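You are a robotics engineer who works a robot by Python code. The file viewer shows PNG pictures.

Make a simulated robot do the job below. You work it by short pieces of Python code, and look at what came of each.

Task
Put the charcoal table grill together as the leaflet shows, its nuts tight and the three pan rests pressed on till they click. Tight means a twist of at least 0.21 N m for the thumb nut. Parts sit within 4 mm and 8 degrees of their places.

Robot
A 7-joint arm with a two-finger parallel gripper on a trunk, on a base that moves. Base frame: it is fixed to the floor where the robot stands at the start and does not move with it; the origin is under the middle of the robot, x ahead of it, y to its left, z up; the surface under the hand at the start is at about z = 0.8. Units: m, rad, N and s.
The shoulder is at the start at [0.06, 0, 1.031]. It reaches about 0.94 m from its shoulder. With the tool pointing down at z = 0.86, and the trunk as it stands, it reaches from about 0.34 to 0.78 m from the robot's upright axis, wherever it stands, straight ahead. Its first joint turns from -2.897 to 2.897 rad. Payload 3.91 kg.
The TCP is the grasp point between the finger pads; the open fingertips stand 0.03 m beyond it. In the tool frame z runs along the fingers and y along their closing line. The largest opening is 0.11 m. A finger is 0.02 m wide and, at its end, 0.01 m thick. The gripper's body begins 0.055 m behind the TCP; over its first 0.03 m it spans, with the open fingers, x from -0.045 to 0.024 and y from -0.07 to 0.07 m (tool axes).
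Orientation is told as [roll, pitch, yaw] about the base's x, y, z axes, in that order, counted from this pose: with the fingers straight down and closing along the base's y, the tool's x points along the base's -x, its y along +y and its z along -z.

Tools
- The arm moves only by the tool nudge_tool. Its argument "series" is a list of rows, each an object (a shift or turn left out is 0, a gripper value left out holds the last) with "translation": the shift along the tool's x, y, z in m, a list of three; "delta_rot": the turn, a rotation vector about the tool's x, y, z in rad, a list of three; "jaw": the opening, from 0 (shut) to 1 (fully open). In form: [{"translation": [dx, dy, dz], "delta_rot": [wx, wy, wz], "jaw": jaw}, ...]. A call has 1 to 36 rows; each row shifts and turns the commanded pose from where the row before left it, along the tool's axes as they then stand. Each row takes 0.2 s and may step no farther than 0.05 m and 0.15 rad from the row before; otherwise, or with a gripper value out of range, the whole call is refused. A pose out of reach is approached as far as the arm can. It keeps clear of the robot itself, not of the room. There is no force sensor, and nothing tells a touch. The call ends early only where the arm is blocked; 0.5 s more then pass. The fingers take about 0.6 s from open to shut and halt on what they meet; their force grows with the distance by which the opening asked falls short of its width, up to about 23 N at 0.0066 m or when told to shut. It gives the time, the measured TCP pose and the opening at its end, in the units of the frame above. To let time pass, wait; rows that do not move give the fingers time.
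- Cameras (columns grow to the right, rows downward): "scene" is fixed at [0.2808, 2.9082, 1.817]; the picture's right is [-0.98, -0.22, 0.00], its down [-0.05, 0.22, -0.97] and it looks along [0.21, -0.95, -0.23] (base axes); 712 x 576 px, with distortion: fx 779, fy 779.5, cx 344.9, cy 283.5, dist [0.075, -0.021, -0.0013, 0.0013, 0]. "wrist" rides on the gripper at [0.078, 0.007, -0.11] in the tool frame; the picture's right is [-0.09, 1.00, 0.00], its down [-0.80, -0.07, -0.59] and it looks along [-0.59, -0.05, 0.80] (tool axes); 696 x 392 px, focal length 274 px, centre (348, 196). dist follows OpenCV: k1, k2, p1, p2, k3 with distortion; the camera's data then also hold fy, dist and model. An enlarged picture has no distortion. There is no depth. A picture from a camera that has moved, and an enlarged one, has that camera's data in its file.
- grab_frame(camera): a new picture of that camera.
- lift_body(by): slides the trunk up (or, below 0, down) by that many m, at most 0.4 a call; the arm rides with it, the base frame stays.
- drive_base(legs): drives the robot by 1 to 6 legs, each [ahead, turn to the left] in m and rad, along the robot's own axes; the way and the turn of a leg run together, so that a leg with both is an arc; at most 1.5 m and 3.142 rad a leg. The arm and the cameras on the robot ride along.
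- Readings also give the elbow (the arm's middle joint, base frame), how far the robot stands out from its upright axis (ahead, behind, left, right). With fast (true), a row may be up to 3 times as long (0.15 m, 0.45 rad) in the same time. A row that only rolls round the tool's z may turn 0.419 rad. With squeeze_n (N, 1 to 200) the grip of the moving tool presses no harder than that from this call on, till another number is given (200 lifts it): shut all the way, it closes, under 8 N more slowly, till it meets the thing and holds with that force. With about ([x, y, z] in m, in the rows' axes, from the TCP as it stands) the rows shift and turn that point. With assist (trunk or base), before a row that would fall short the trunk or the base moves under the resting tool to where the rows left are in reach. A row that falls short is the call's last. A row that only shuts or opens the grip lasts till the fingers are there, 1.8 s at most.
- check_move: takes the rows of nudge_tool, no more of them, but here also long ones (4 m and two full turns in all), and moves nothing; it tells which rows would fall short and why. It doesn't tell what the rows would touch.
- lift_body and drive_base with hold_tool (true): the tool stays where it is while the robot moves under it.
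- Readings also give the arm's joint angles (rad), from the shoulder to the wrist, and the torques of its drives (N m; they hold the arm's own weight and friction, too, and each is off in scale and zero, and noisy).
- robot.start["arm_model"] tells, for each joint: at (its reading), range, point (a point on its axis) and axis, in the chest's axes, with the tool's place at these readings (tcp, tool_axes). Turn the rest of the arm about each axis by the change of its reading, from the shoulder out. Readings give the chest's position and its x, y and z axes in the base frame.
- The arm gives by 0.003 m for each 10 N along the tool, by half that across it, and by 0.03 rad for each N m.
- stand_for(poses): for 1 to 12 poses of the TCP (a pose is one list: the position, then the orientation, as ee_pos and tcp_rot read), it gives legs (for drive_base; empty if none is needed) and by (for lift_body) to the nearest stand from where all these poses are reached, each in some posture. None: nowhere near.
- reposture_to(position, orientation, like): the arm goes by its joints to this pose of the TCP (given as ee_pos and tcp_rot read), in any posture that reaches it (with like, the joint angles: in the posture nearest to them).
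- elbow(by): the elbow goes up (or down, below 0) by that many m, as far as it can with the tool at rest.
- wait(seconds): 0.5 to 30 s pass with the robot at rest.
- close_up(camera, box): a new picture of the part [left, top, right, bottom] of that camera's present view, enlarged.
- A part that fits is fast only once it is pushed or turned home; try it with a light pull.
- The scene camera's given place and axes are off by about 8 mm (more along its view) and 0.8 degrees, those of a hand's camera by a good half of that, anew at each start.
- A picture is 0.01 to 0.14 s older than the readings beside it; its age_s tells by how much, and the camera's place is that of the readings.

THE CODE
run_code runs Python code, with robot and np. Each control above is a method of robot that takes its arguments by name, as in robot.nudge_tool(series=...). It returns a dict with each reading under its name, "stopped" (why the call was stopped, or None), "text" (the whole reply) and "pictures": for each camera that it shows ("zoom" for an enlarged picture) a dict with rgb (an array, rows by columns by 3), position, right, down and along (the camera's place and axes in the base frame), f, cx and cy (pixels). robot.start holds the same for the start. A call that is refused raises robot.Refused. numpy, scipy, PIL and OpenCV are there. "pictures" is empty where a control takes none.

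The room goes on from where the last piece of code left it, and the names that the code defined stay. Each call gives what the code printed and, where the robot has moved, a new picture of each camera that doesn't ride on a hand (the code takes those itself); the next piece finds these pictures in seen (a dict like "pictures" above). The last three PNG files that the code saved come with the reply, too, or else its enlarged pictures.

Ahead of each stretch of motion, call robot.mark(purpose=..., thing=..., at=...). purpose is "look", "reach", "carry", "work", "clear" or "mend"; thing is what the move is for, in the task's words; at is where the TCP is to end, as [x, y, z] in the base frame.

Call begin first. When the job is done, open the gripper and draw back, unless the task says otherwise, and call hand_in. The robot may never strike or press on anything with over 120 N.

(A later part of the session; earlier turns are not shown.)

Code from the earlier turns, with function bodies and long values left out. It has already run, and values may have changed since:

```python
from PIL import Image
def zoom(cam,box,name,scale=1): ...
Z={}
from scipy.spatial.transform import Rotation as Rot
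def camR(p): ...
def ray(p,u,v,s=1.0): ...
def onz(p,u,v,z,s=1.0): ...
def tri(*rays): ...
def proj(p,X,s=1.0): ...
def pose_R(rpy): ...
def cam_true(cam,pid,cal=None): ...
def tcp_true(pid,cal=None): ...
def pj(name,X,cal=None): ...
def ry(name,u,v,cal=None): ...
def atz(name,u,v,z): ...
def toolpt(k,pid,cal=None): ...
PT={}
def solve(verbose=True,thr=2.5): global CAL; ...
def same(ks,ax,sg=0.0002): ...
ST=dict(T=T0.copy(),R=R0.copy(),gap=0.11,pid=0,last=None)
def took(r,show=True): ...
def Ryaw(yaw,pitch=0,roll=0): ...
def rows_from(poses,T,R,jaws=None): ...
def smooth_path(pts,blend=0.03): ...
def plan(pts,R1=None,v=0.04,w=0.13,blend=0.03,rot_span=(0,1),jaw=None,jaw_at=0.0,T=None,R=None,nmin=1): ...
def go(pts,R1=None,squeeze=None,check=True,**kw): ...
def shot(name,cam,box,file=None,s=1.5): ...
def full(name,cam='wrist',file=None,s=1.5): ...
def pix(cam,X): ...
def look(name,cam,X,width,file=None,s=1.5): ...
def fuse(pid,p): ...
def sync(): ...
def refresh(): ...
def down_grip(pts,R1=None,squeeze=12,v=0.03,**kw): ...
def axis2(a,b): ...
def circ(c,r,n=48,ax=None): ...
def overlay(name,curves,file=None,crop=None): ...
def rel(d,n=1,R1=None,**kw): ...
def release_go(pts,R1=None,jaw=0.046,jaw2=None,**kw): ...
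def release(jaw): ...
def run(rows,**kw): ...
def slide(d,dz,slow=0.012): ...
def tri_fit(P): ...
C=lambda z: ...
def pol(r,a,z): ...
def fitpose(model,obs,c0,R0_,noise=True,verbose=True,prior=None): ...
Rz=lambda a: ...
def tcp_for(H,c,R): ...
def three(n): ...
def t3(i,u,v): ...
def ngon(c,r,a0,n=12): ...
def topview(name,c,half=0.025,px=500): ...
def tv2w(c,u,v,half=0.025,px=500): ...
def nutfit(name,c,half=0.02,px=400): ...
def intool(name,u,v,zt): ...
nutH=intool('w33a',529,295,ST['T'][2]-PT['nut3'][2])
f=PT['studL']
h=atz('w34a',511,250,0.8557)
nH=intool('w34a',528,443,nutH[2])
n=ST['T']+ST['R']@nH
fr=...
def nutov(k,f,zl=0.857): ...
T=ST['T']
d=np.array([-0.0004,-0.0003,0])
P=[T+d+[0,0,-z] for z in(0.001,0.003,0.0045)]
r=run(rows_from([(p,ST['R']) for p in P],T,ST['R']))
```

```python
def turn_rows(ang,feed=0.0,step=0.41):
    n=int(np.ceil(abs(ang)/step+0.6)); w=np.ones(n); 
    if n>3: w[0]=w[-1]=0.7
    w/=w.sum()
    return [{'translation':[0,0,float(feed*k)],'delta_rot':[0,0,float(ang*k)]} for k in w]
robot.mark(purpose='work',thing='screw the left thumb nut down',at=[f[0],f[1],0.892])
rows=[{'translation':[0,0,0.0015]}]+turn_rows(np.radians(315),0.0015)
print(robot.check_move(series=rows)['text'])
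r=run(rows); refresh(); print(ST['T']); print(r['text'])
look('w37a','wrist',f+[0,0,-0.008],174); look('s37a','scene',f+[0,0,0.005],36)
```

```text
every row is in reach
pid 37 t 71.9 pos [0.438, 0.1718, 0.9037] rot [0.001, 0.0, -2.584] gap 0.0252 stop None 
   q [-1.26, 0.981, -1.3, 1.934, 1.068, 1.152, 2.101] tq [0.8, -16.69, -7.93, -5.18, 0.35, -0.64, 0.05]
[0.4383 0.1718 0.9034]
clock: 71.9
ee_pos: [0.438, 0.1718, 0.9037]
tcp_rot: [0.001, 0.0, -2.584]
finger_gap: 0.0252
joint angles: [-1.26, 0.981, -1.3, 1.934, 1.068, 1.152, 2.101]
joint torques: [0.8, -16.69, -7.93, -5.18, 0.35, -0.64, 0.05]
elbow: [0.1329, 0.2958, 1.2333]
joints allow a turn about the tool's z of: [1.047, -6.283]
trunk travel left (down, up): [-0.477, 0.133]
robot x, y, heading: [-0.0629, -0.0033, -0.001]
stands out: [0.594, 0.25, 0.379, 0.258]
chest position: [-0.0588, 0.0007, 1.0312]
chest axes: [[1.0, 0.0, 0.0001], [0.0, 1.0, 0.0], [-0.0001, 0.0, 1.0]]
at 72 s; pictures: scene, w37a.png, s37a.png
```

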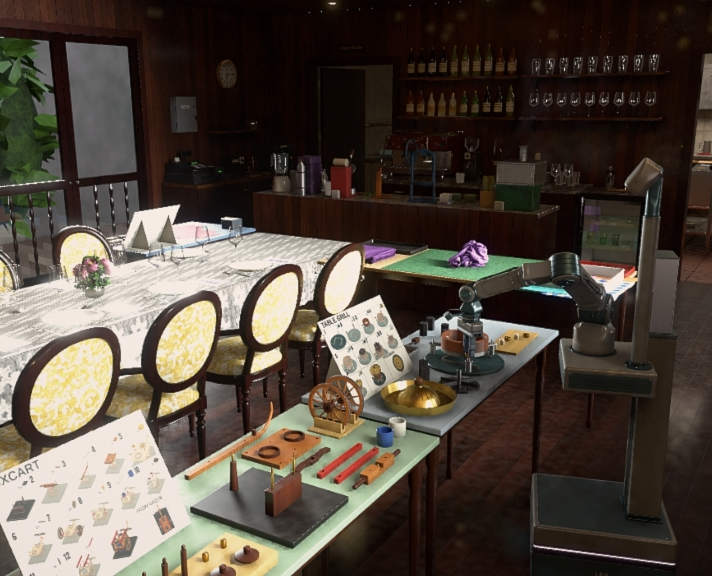

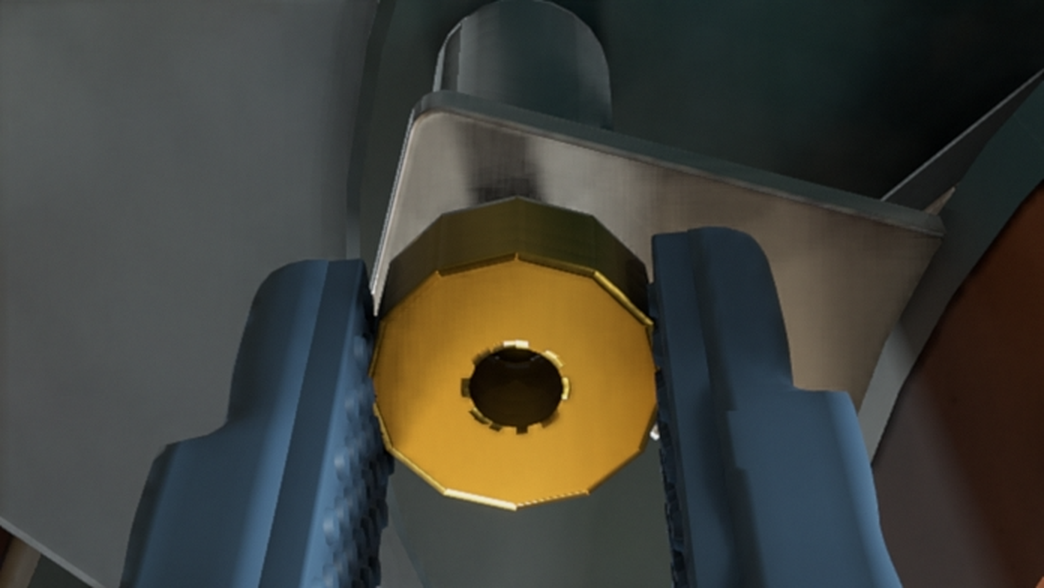

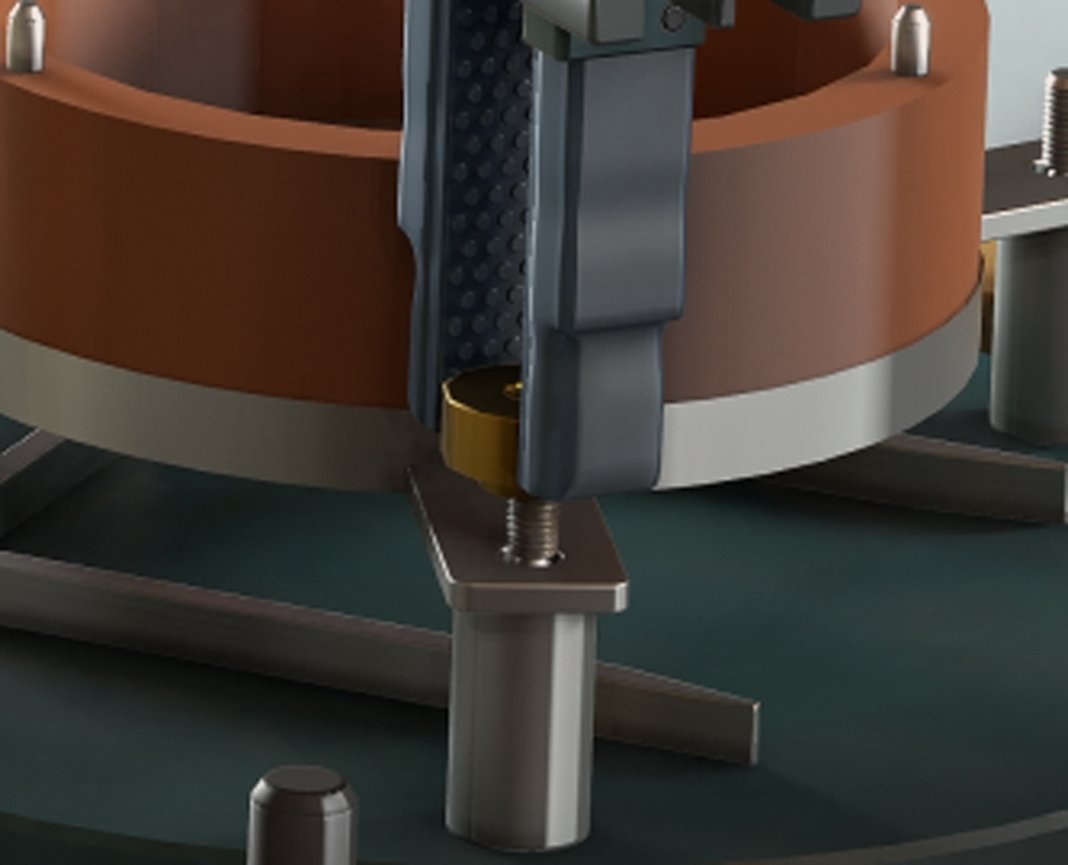

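```python
r=run([{'jaw':0.036/0.11}]+turn_rows(-np.radians(270))); refresh(); print(ST['T'])
look('w38a','wrist',f+[0,0,0.008],174); look('s38a','scene',f+[0,0,0.005],36)
```

```text
pid 38 t 75.4 pos [0.4394, 0.1726, 0.9028] rot [-0.003, 0.002, 2.131] gap 0.0364 stop None 
   q [-0.604, 0.511, -0.288, 1.932, 0.209, 0.724, -1.937] tq [0.15, -16.4, -1.78, -6.06, 0.16, 0.01, 0.09]
[0.4402 0.1731 0.903 ]
at 75 s; pictures: scene, w38a.png, s38a.png
```

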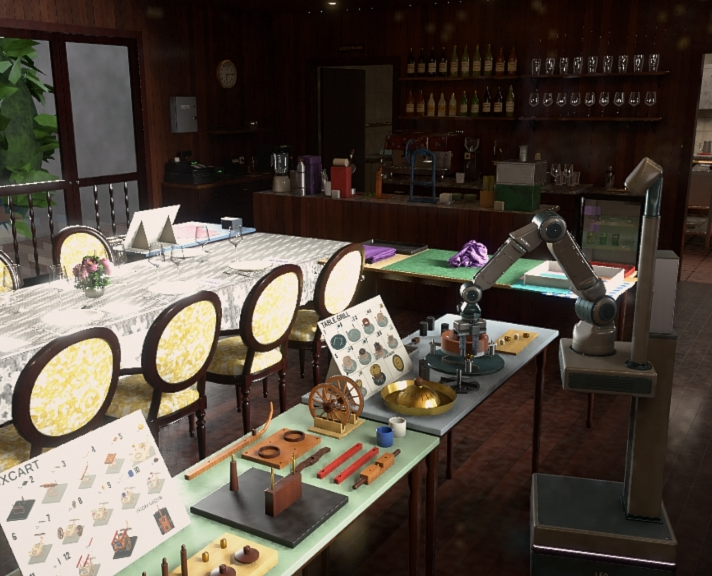

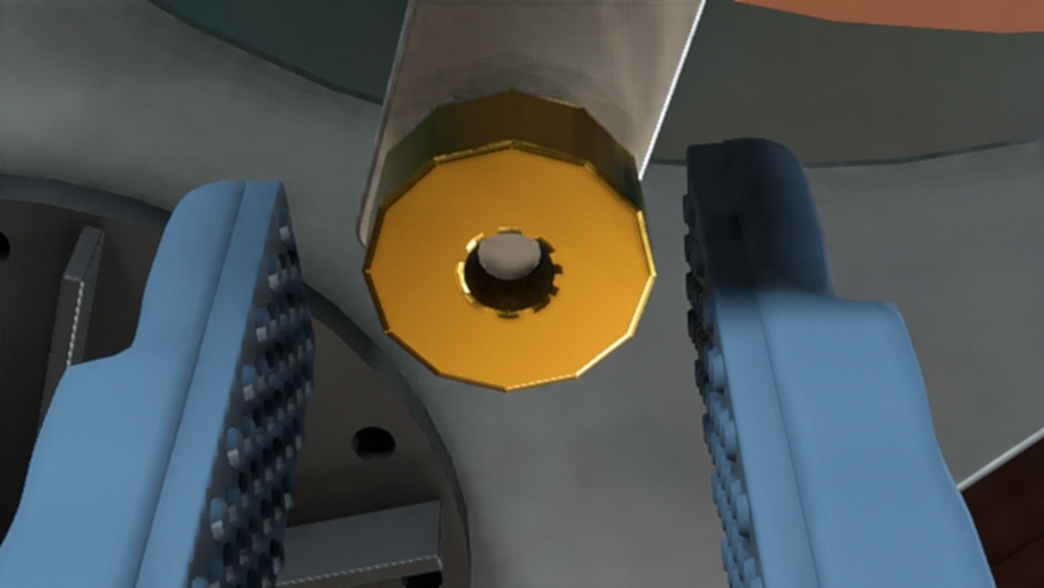

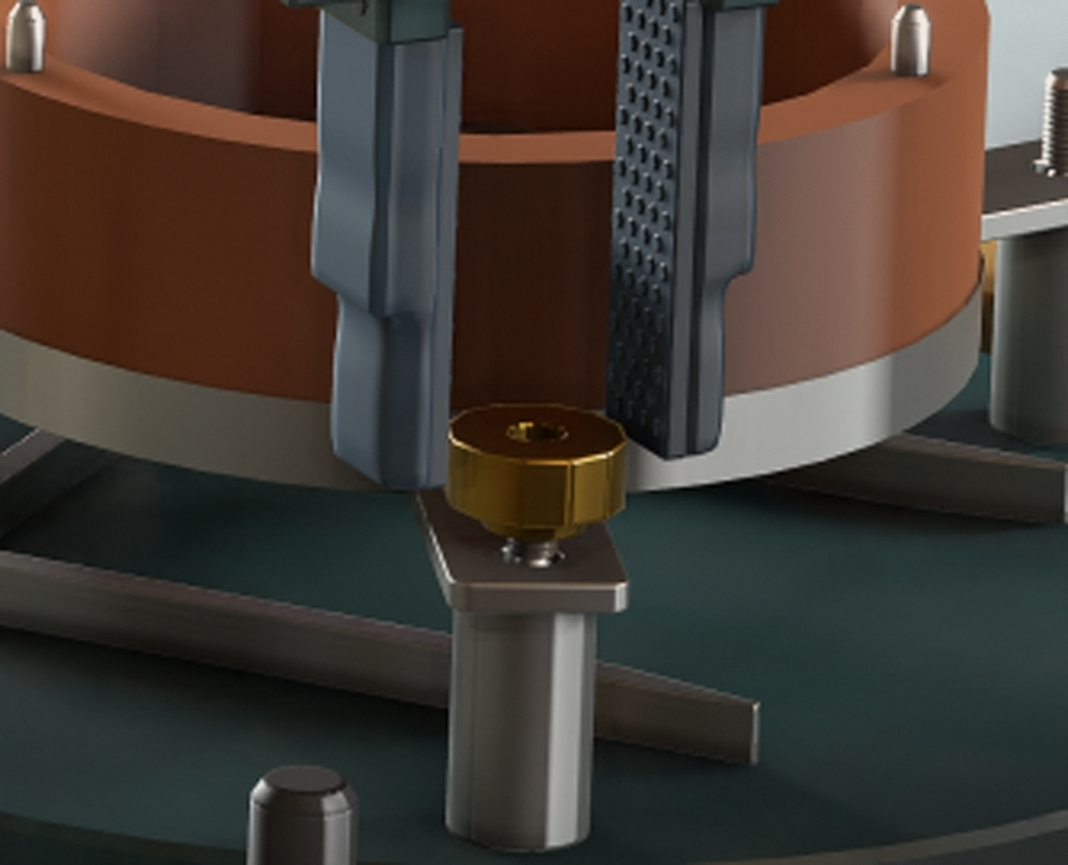

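```python
X,e=tri(ry('w38a',509,273),ry('s38a',537,432)); print(X,e)
def ztop(name,u,v,f):
    o,d=ry(name,u,v); t=np.dot((f-o)[:2],d[:2])/np.dot(d[:2],d[:2]); return o+t*d
print(ztop('s38a',537,432,f),ztop('s37a',532,389,f))
T=ST['T']; d=np.array([X[0],X[1],X[2]+0.0192])-T; print(d)
d[:2]*=0.7
rows=rows_from([(T+d*0.5,ST['R']),(T+d,ST['R'])],T,ST['R'])+[{'jaw':0.0}]
r=run(rows); refresh(); print(ST['T'])
look('w39a','wrist',f+[0,0,0.004],174); look('s39a','scene',f+[0,0,0.005],36)
r=run([{'translation':[0,0,0.0007]}]+turn_rows(np.radians(240),0.001)); refresh(); print(ST['T'])
look('w40a','wrist',f+[0,0,0.004],174); look('s40a','scene',f+[0,0,0.005],36)
a=np.hstack([Z[k]['rgb'][200:440,250:460] for k in('s38a','s39a','s40a')]); Image.fromarray(a).resize((1260,480),Image.LANCZOS).save('a.png')
a=np.hstack([Z[k]['rgb'][40:330,190:510] for k in('w38a','w39a','w40a')]); Image.fromarray(a).resize((1440,435),Image.LANCZOS).save('b.png')
```

```text
[0.4386 0.1724 0.8768] [0.000412339879952942, 0.0004123398799528748]
[0.4382 0.1717 0.8767] [0.4392 0.1717 0.8836]
[-0.0017 -0.0007 -0.007 ]
pid 39 t 76.6 pos [0.439, 0.1727, 0.896] rot [-0.003, 0.003, 2.124] gap 0.0252 stop None 
   q [-0.602, 0.522, -0.284, 1.943, 0.216, 0.705, -1.936] tq [0.45, -16.82, -1.46, -4.96, 0.03, 0.19, 0.06]
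[0.4389 0.1725 0.8961]
pid 40 t 79.4 pos [0.4376, 0.172, 0.8954] rot [0.003, -0.001, -2.062] gap 0.0252 stop None 
   q [-1.223, 0.918, -1.208, 1.944, 1.016, 1.063, 1.613] tq [1.82, -14.54, -7.04, -2.56, -0.35, 0.11, 0.03]
[0.4379 0.1717 0.8957]
at 79 s; pictures: scene, s40a.png, a.png, b.png
```

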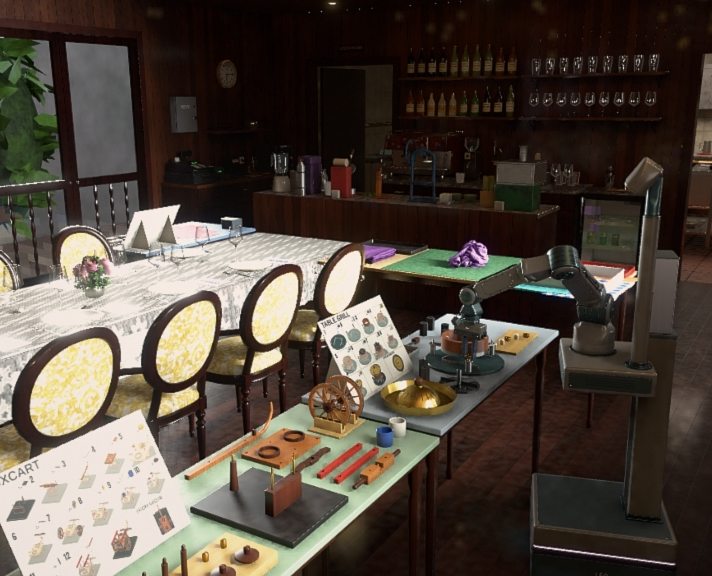

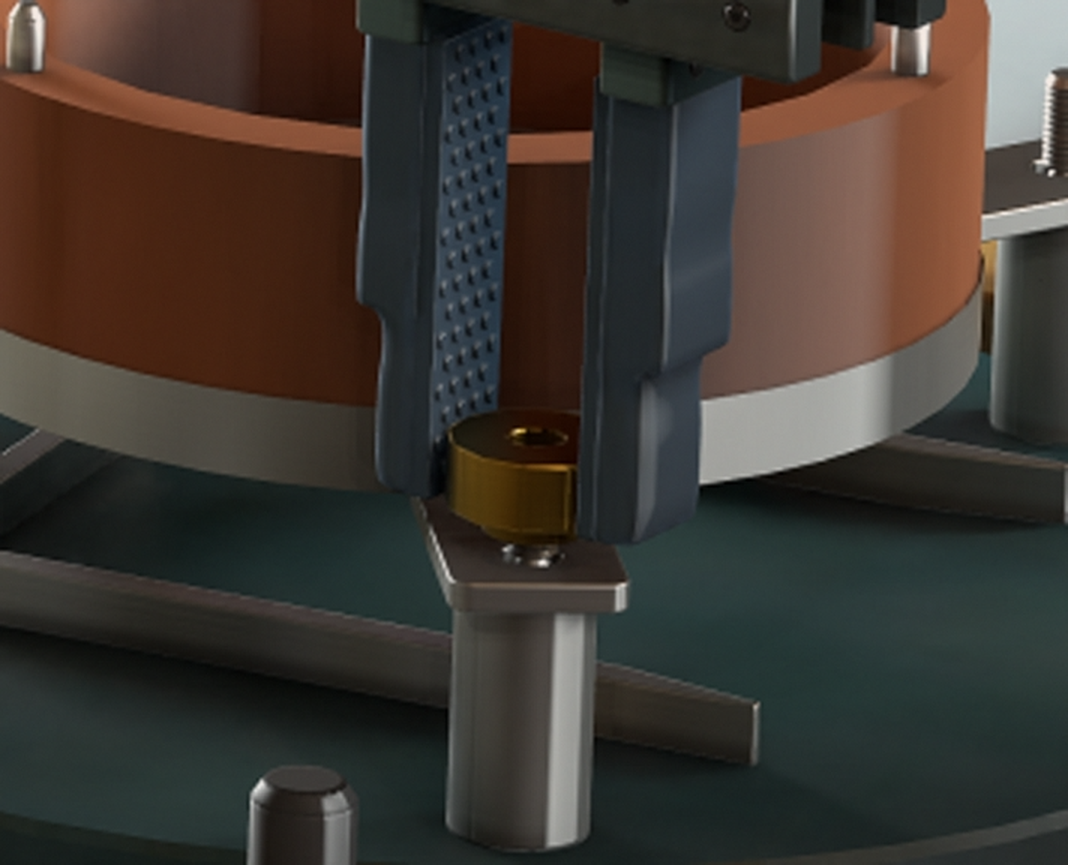

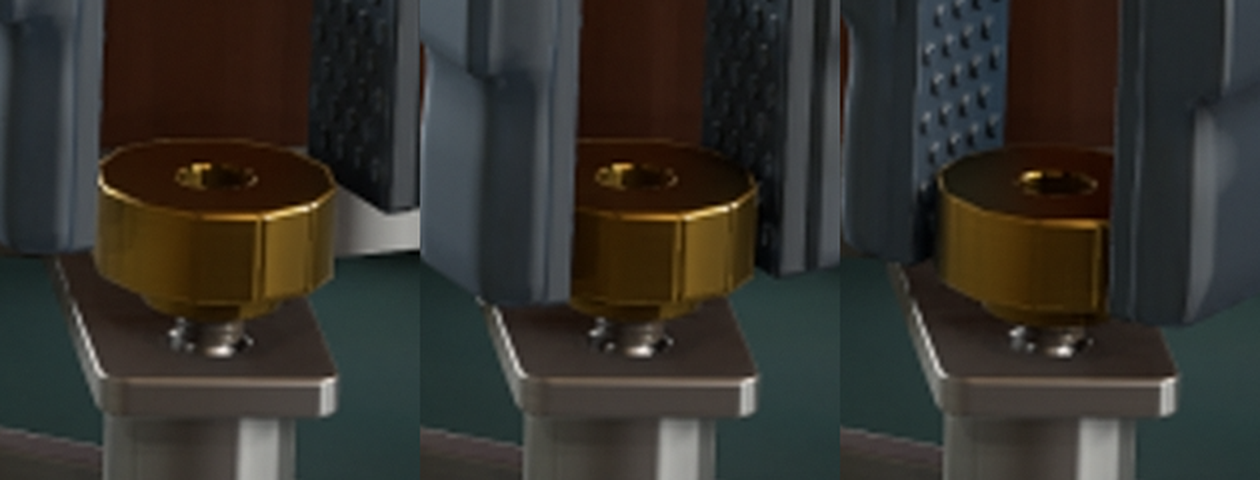

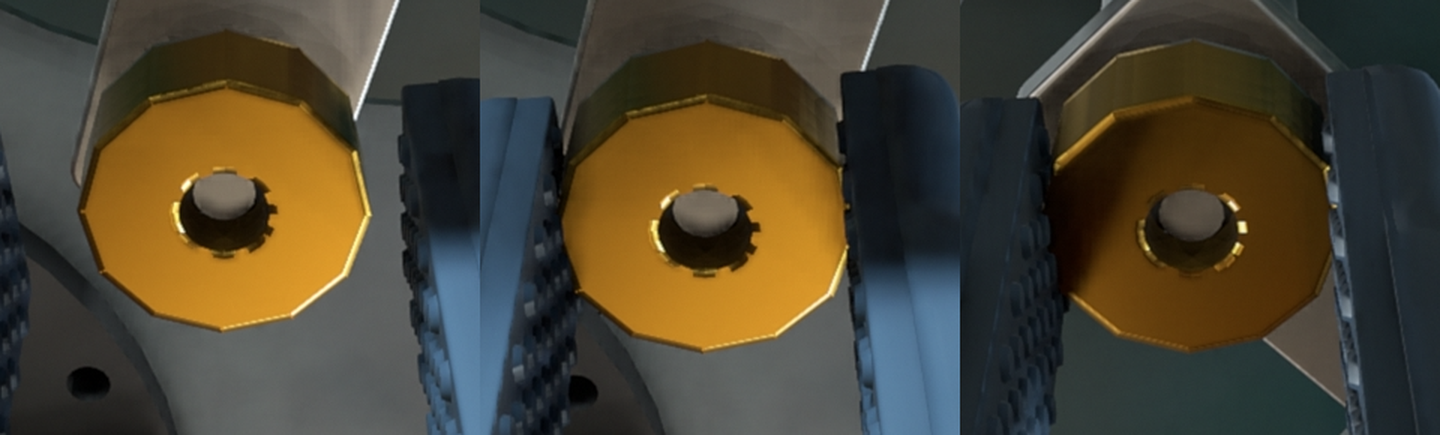

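```python
def back(deg,shift=None):
    rows=turn_rows(-np.radians(deg))
    if shift is not None:
        rows[0]['translation']=[float(a) for a in ST['R'].T@np.array(shift)]
    r=took(robot.nudge_tool(series=[{'jaw':0.036/0.11}]+rows),False); refresh(); return r
def fwd(deg,close=True,squeeze=200,step=0.41,extra=0.0):
    rows=([{'jaw':0.0}] if close else [])+turn_rows(np.radians(deg),0.00125*deg/360+extra,step)
    r=took(robot.nudge_tool(series=rows,squeeze_n=squeeze),False); refresh()
    print('pid',ST['pid'],'t',r['clock'],'T',ST['T'],'rot',r['tcp_rot'],'gap',r['finger_gap'],'q7',r['joint angles'][6],'tq',r['joint torques'],r['stopped']); return r
def strip(names,file='a.png',box=(200,440,250,460),k=2):
    a=np.hstack([Z[n]['rgb'][box[0]:box[1],box[2]:box[3]] for n in names]); Image.fromarray(a).resize((int(a.shape[1]*k),int(a.shape[0]*k)),Image.LANCZOS).save(file)
names=[]
for i,b in enumerate((270,300,300)):
    back(b); look('sb%d'%i,'scene',f+[0,0,0.005],36,file='tmp.png'); names.append('sb%d'%i)
    r=fwd(300,squeeze=16 if i==2 else 200)
    if abs(r['joint torques'][6])>0.2: break
look('sb9','scene',f+[0,0,0.005],36,file='tmp.png'); strip(names+['sb9'],k=1.7)
look('wb9','wrist',f+[0,0,0.0],174)
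```

```text
pid 42 t 86.6 T [0.4382 0.1724 0.8935] rot [0.001, 0.002, -2.589] gap 0.0255 q7 2.089 tq [1.23, -15.74, -8.14, -3.3, -0.29, -0.21, 0.1] None
pid 44 t 94.0 T [0.4382 0.1713 0.8927] rot [0.002, 0.006, -2.59] gap 0.0266 q7 2.086 tq [0.99, -14.9, -7.18, -1.69, -0.35, 0.32, 0.07] None
pid 46 t 101.5 T [0.4376 0.1729 0.8909] rot [0.0, 0.009, -2.589] gap 0.0271 q7 2.077 tq [-0.27, -15.27, -6.42, -2.19, -0.17, 0.31, 0.14] None
at 101 s; pictures: scene, tmp.png, a.png, wb9.png
```

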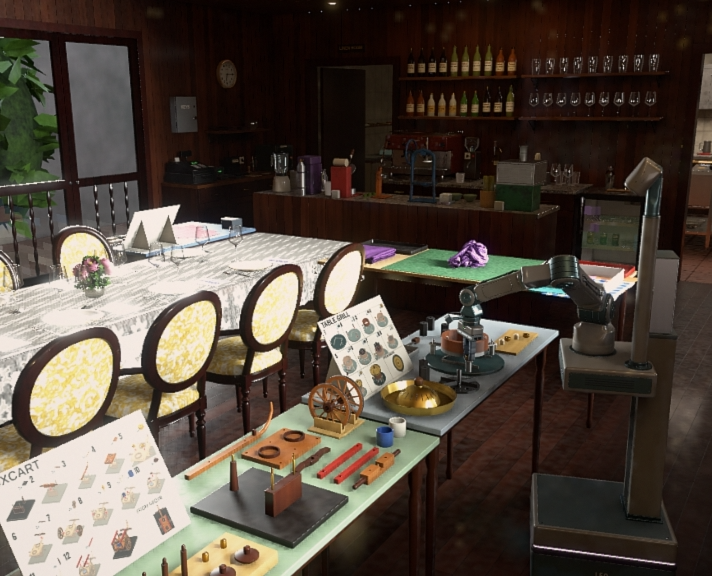

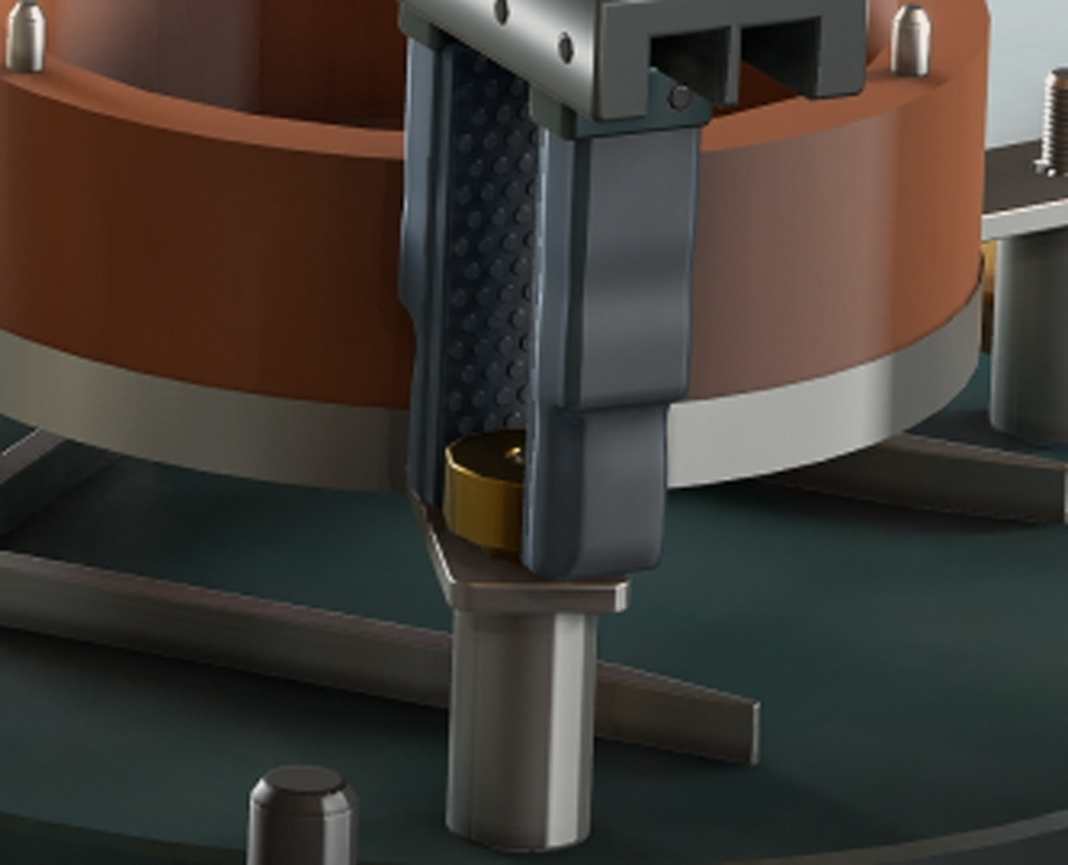

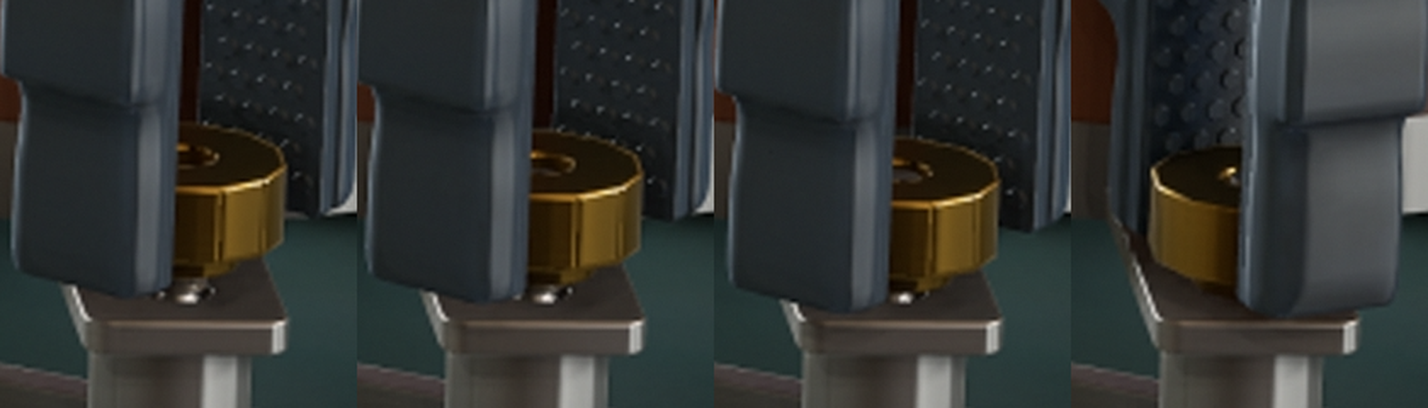

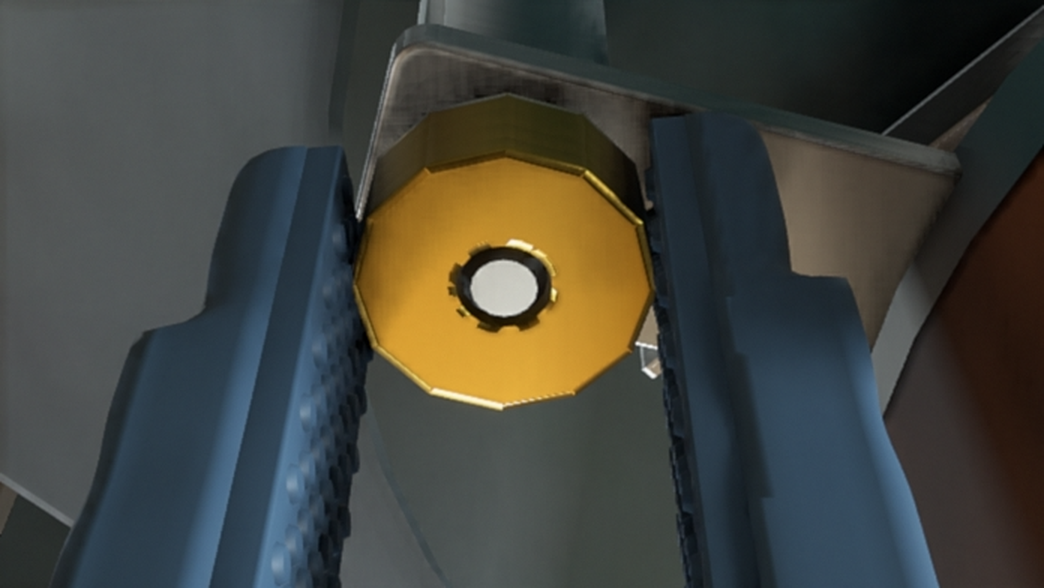

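```python
r=back(300,shift=[0,0,0.0012]); print(ST['T'],r['joint torques'])
look('sb0','scene',f+[0,0,0.005],36,file='tmp.png')
r=fwd(100,squeeze=18); tot=100
while abs(r['joint torques'][6])<0.28 and tot<300:
    r=fwd(40,close=False,squeeze=18); tot+=40
print(tot)
look('sb9','scene',f+[0,0,0.005],36,file='tmp.png'); strip(['sb0','sb9'],k=2)
look('wb9','wrist',f+[0,0,0.0],174)
```

```text
[0.4389 0.1715 0.8916] [-0.03, -16.47, -0.9, -5.61, -0.03, -0.03, -0.04]
pid 48 t 107.2 T [0.4385 0.1725 0.892 ] rot [-0.004, 0.003, 0.896] gap 0.0253 q7 -0.935 tq [1.08, -14.42, -3.61, -3.58, -0.33, 0.41, 0.12] None
pid 49 t 108.2 T [0.4385 0.1719 0.8919] rot [-0.006, -0.005, 0.202] gap 0.0253 q7 -0.356 tq [1.16, -15.58, -4.37, -4.62, -0.11, 0.5, 0.11] None
pid 50 t 109.4 T [0.4383 0.172  0.8911] rot [-0.004, -0.004, -0.495] gap 0.0253 q7 0.227 tq [-0.23, -16.28, -4.75, -4.7, 0.16, -0.01, 0.08] None
pid 51 t 110.3 T [0.4378 0.1714 0.8912] rot [0.002, -0.005, -1.193] gap 0.0253 q7 0.827 tq [-0.16, -14.65, -5.53, -4.32, 0.14, 0.13, 0.11] None
pid 52 t 111.4 T [0.4377 0.1717 0.8908] rot [0.006, -0.001, -1.895] gap 0.0253 q7 1.445 tq [0.47, -17.16, -6.39, -3.82, 0.34, 0.01, -0.12] None
pid 53 t 112.5 T [0.4379 0.1717 0.8903] rot [0.006, 0.0, -2.586] gap 0.0253 q7 2.086 tq [0.37, -16.2, -7.52, -3.88, 0.33, 0.23, 0.15] None
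300
at 112 s; pictures: scene, tmp.png, a.png, wb9.png
```

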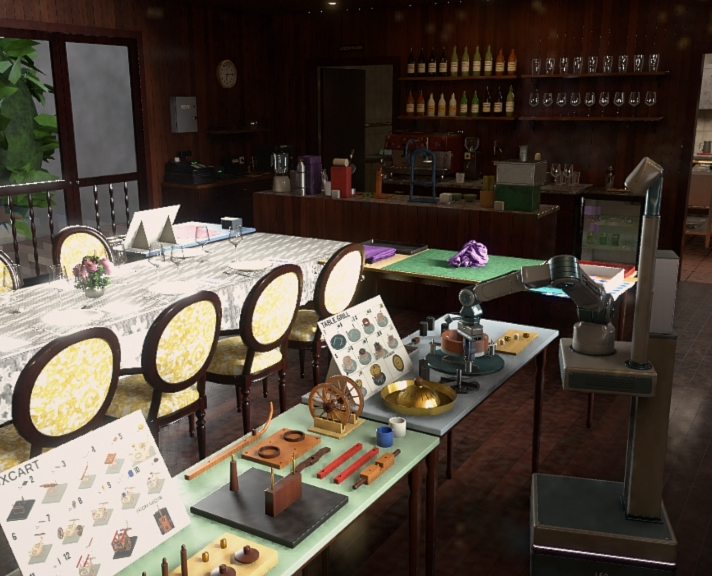

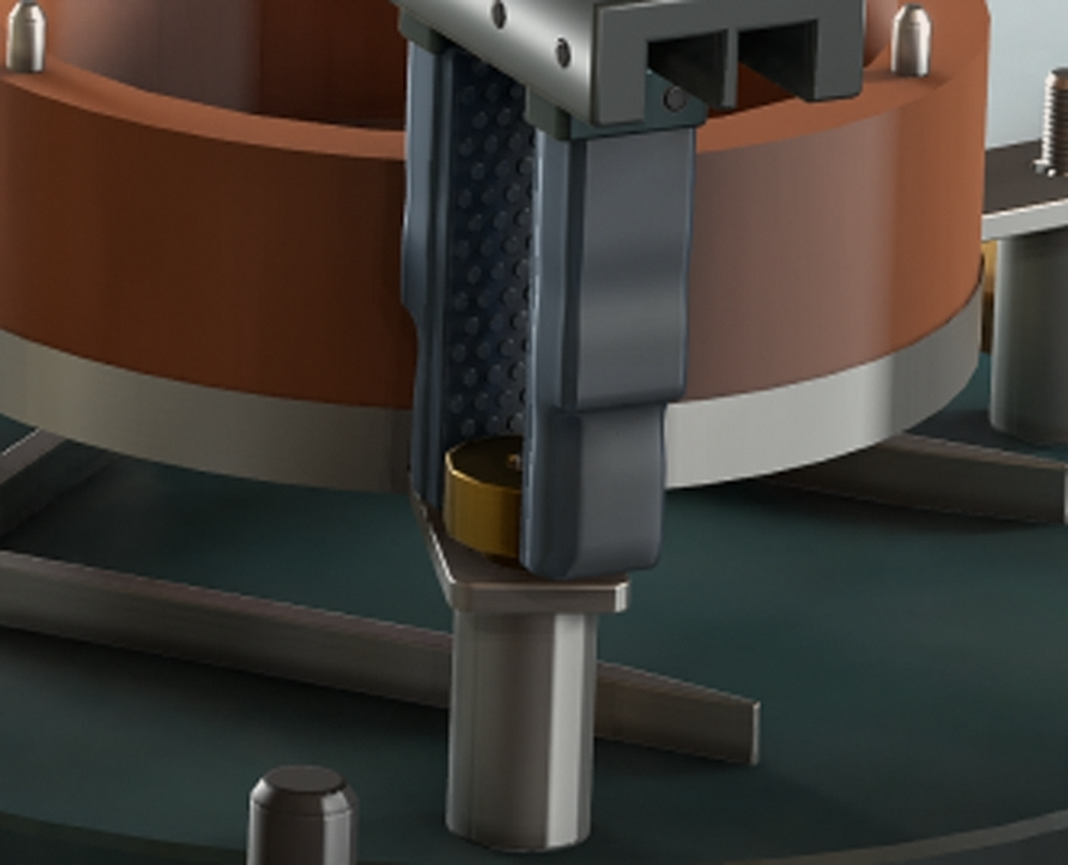

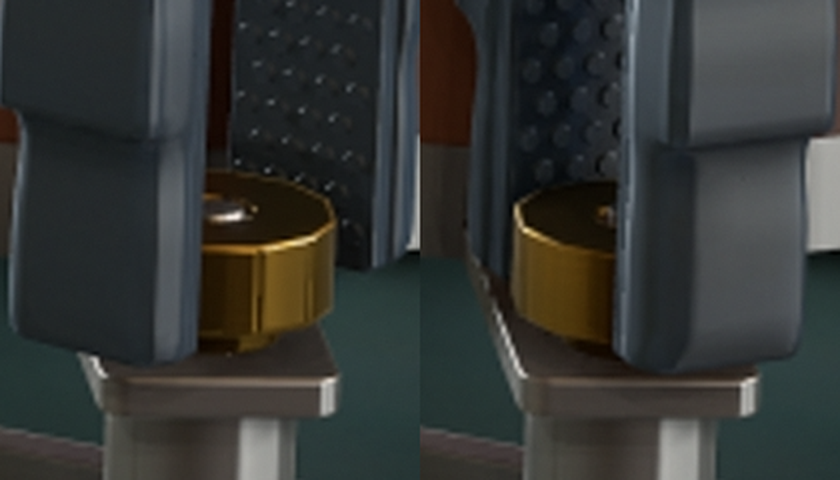

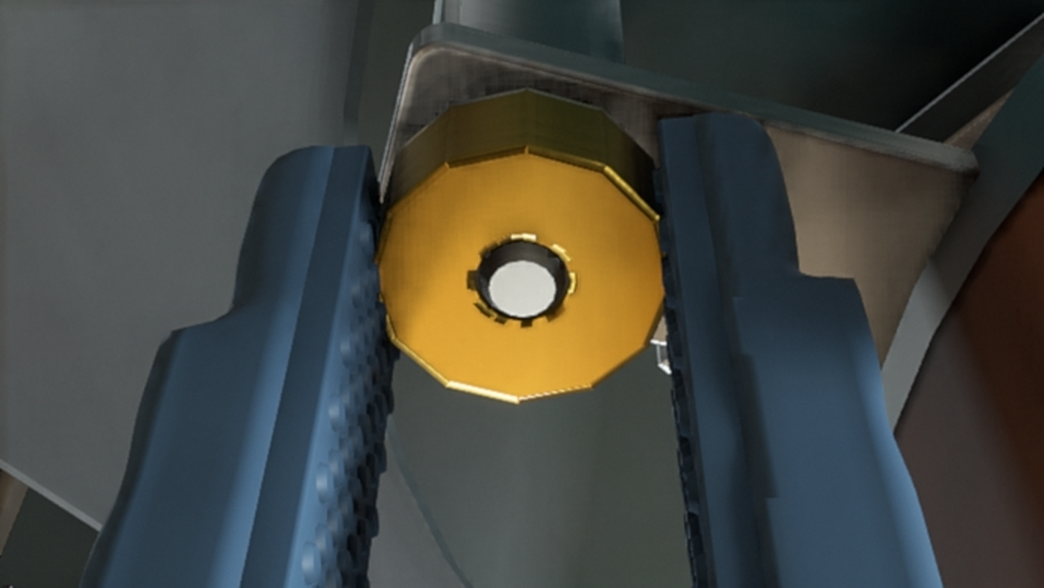

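```python
tot=0
for i in range(3):
    r=fwd(18,close=False,squeeze=200); tot+=18
    look('wq%d'%i,'wrist',f+[0,0,0.0],174,file='tmp.png')
    if abs(r['joint torques'][6])>0.33: break
print(tot)
strip(['wq%d'%k for k in range(i+1)],box=(20,310,190,510),k=1.4)
```

```text
pid 54 t 113.2 T [0.4381 0.1724 0.8907] rot [0.006, 0.002, -2.893] gap 0.0252 q7 2.37 tq [0.26, -16.56, -7.85, -3.71, 0.55, 0.06, 0.32] None
pid 55 t 114.1 T [0.4382 0.1721 0.8905] rot [0.003, 0.007, 3.081] gap 0.0262 q7 2.658 tq [-0.15, -16.89, -7.63, -2.18, 0.13, 0.26, 0.37] None
36
at 114 s; pictures: scene, tmp.png, a.png
```

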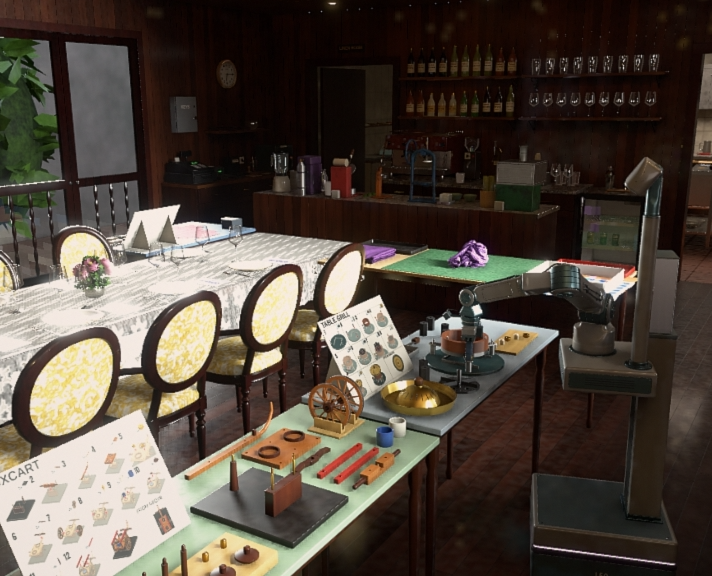

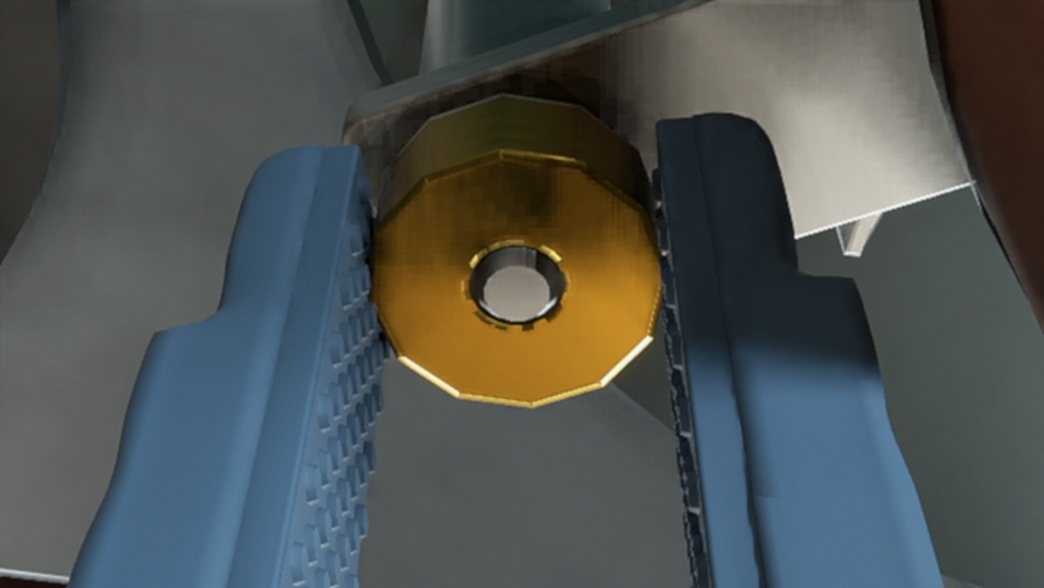

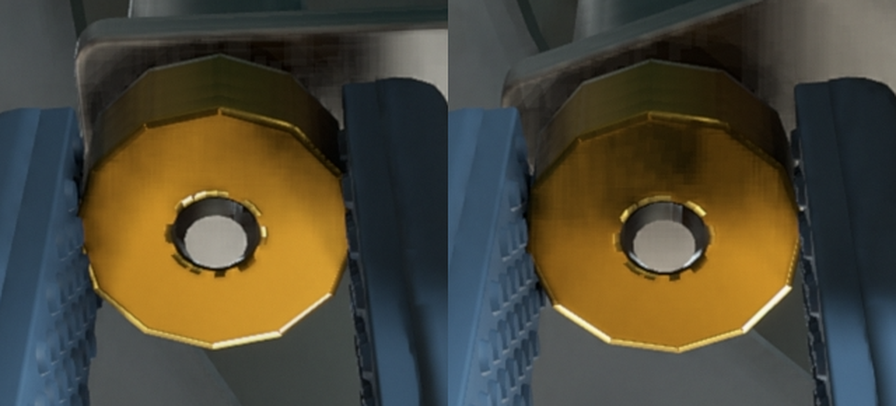

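```python
r=fwd(8,close=False,squeeze=200)
look('wq2','wrist',f+[0,0,0.0],174)
for k,n,nm in(('nut2','w2b',0),('nut1','w2b',0)):
    pass
a=np.hstack([topview('w2b',PT['nut1'],0.016,400),topview('w2b',PT['nut2'],0.016,400),topview('w32a',PT['nut3'],0.016,400)]); Image.fromarray(a).save('a.png')
```

```text
pid 56 t 114.7 T [0.437  0.1726 0.8904] rot [0.0, 0.006, 2.94] gap 0.0271 q7 2.791 tq [2.2, -15.86, -8.25, -2.8, -0.2, -0.21, 0.33] None
at 115 s; pictures: scene, wq2.png, a.png
```

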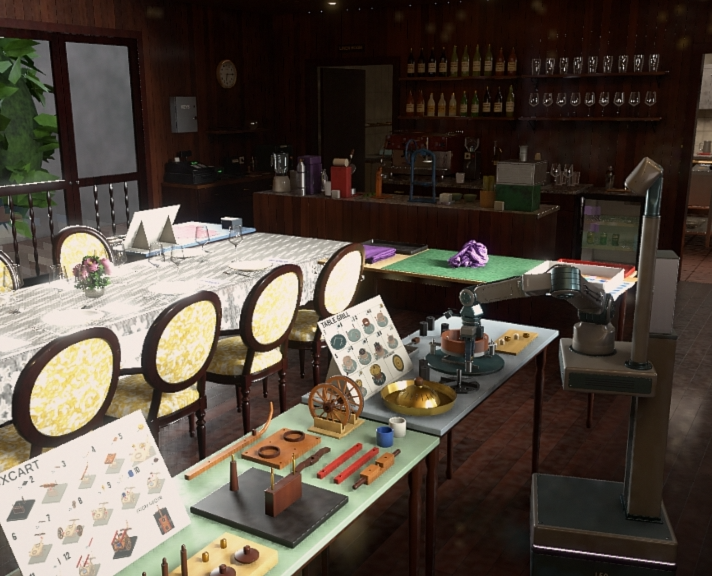

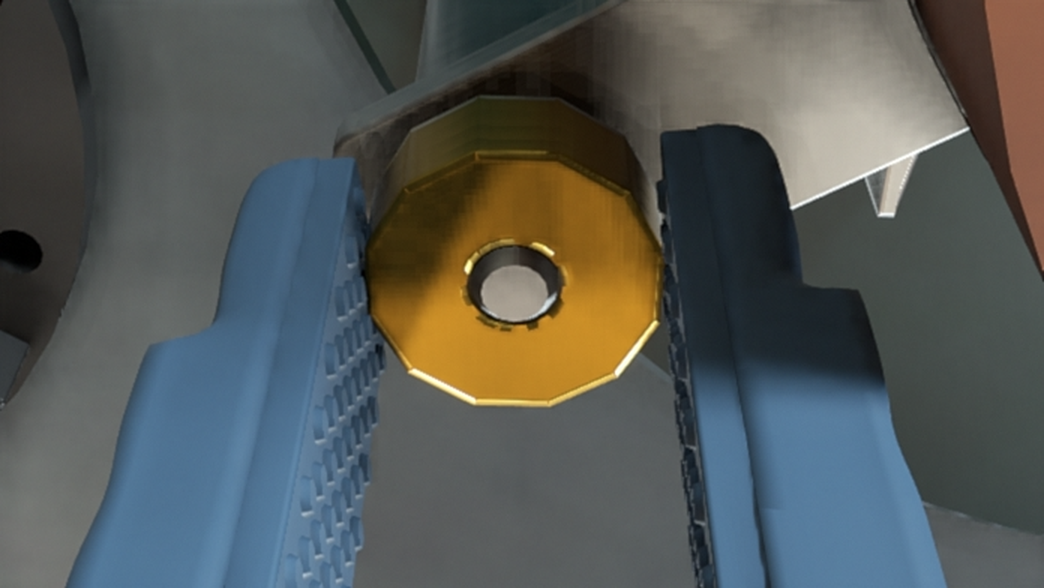

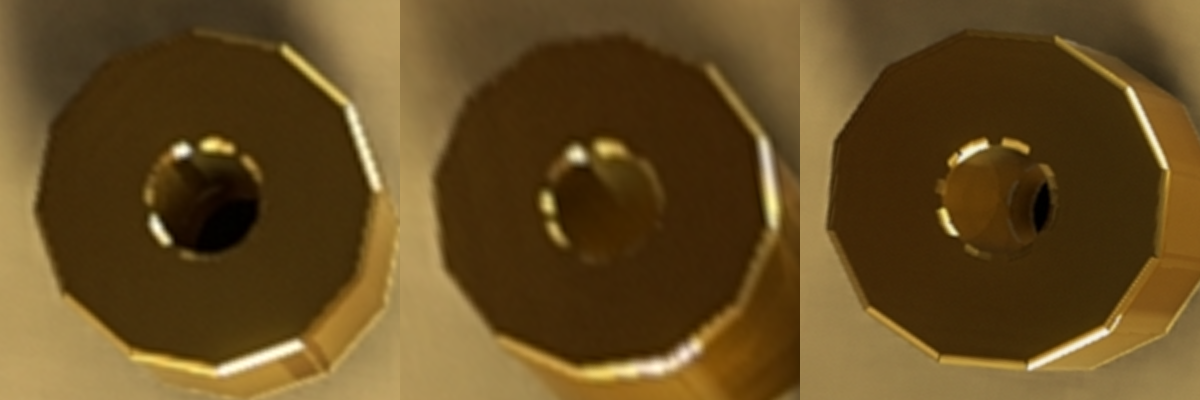

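```python
def yaw_of(R): 
    M=R@np.diag([-1.,1,-1]); return np.arctan2(M[1,0],M[0,0])
def go_yaw(pts,dyaw,jaw=None,**kw):
    # turn about the vertical by dyaw (any size), levelling the tool on the way
    T,R=ST['T'],ST['R']; y0=yaw_of(R); lev=Rot.from_matrix(Ryaw(y0)@R.T).as_rotvec()
    rows=plan(pts,np.array([0,0,dyaw]),jaw=jaw,**kw)
    poses=[];P,Q=T.copy(),R.copy()
    for i,row in enumerate(rows):
        P=P+Q@np.array(row['translation']); Q=Q@Rot.from_rotvec(row['delta_rot']).as_matrix()
        k=(i+1)/len(rows); poses.append((P.copy(),Q@Rot.from_rotvec(R.T@lev*k).as_matrix()))
    rows2=rows_from(poses,T,R,[row.get('jaw') for row in rows])
    c=robot.check_move(series=rows2)
    if 'every row is in reach' not in c['text']: raise RuntimeError(c['text'])
    r=run(rows2); refresh(); print(len(rows2),'rows',ST['T']); return r
robot.mark(purpose='clear',thing='left thumb nut',at=[float(a) for a in ST['T']])
release(0.038); refresh()
s=PT['nut2']; T=ST['T']; yawn=np.radians(-98)
robot.mark(purpose='reach',thing='second thumb nut',at=[s[0],s[1],0.846])
dy=(yawn-yaw_of(ST['R']))%(2*np.pi); print(dy)
r=go_yaw([[T[0],T[1],0.98],[s[0]+0.01,s[1]+0.03,0.97],[s[0],s[1],0.878]],dy,blend=0.04,v=0.045,rot_span=(0.05,0.95),w=0.145,jaw=0.042,jaw_at=0.3)
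three(58); look('w58a','wrist',s,174); look('s58a','scene',s+[0,0,0.015],44)
```

```text
pid 57 t 115.3 pos [0.4377, 0.1718, 0.8906] rot [0.002, 0.007, 2.929] gap 0.0381 stop None 
   q [-1.285, 1.101, -1.375, 1.951, 1.187, 1.23, 2.801] tq [0.16, -16.32, -8.11, -3.4, 0.09, -0.08, 0.09]
1.6448336892062017
pid 58 t 118.8 pos [0.3096, -0.2261, 0.8775] rot [-0.005, 0.003, -1.712] gap 0.0418 stop None 
   q [-0.168, 0.604, -0.963, 2.236, 0.799, 0.71, 0.344] tq [0.64, -12.72, -3.58, -4.21, 0.15, -0.01, 0.05]
15 rows [ 0.3093 -0.226   0.8779]
at 119 s; pictures: scene, a.png, w58a.png, s58a.png
```

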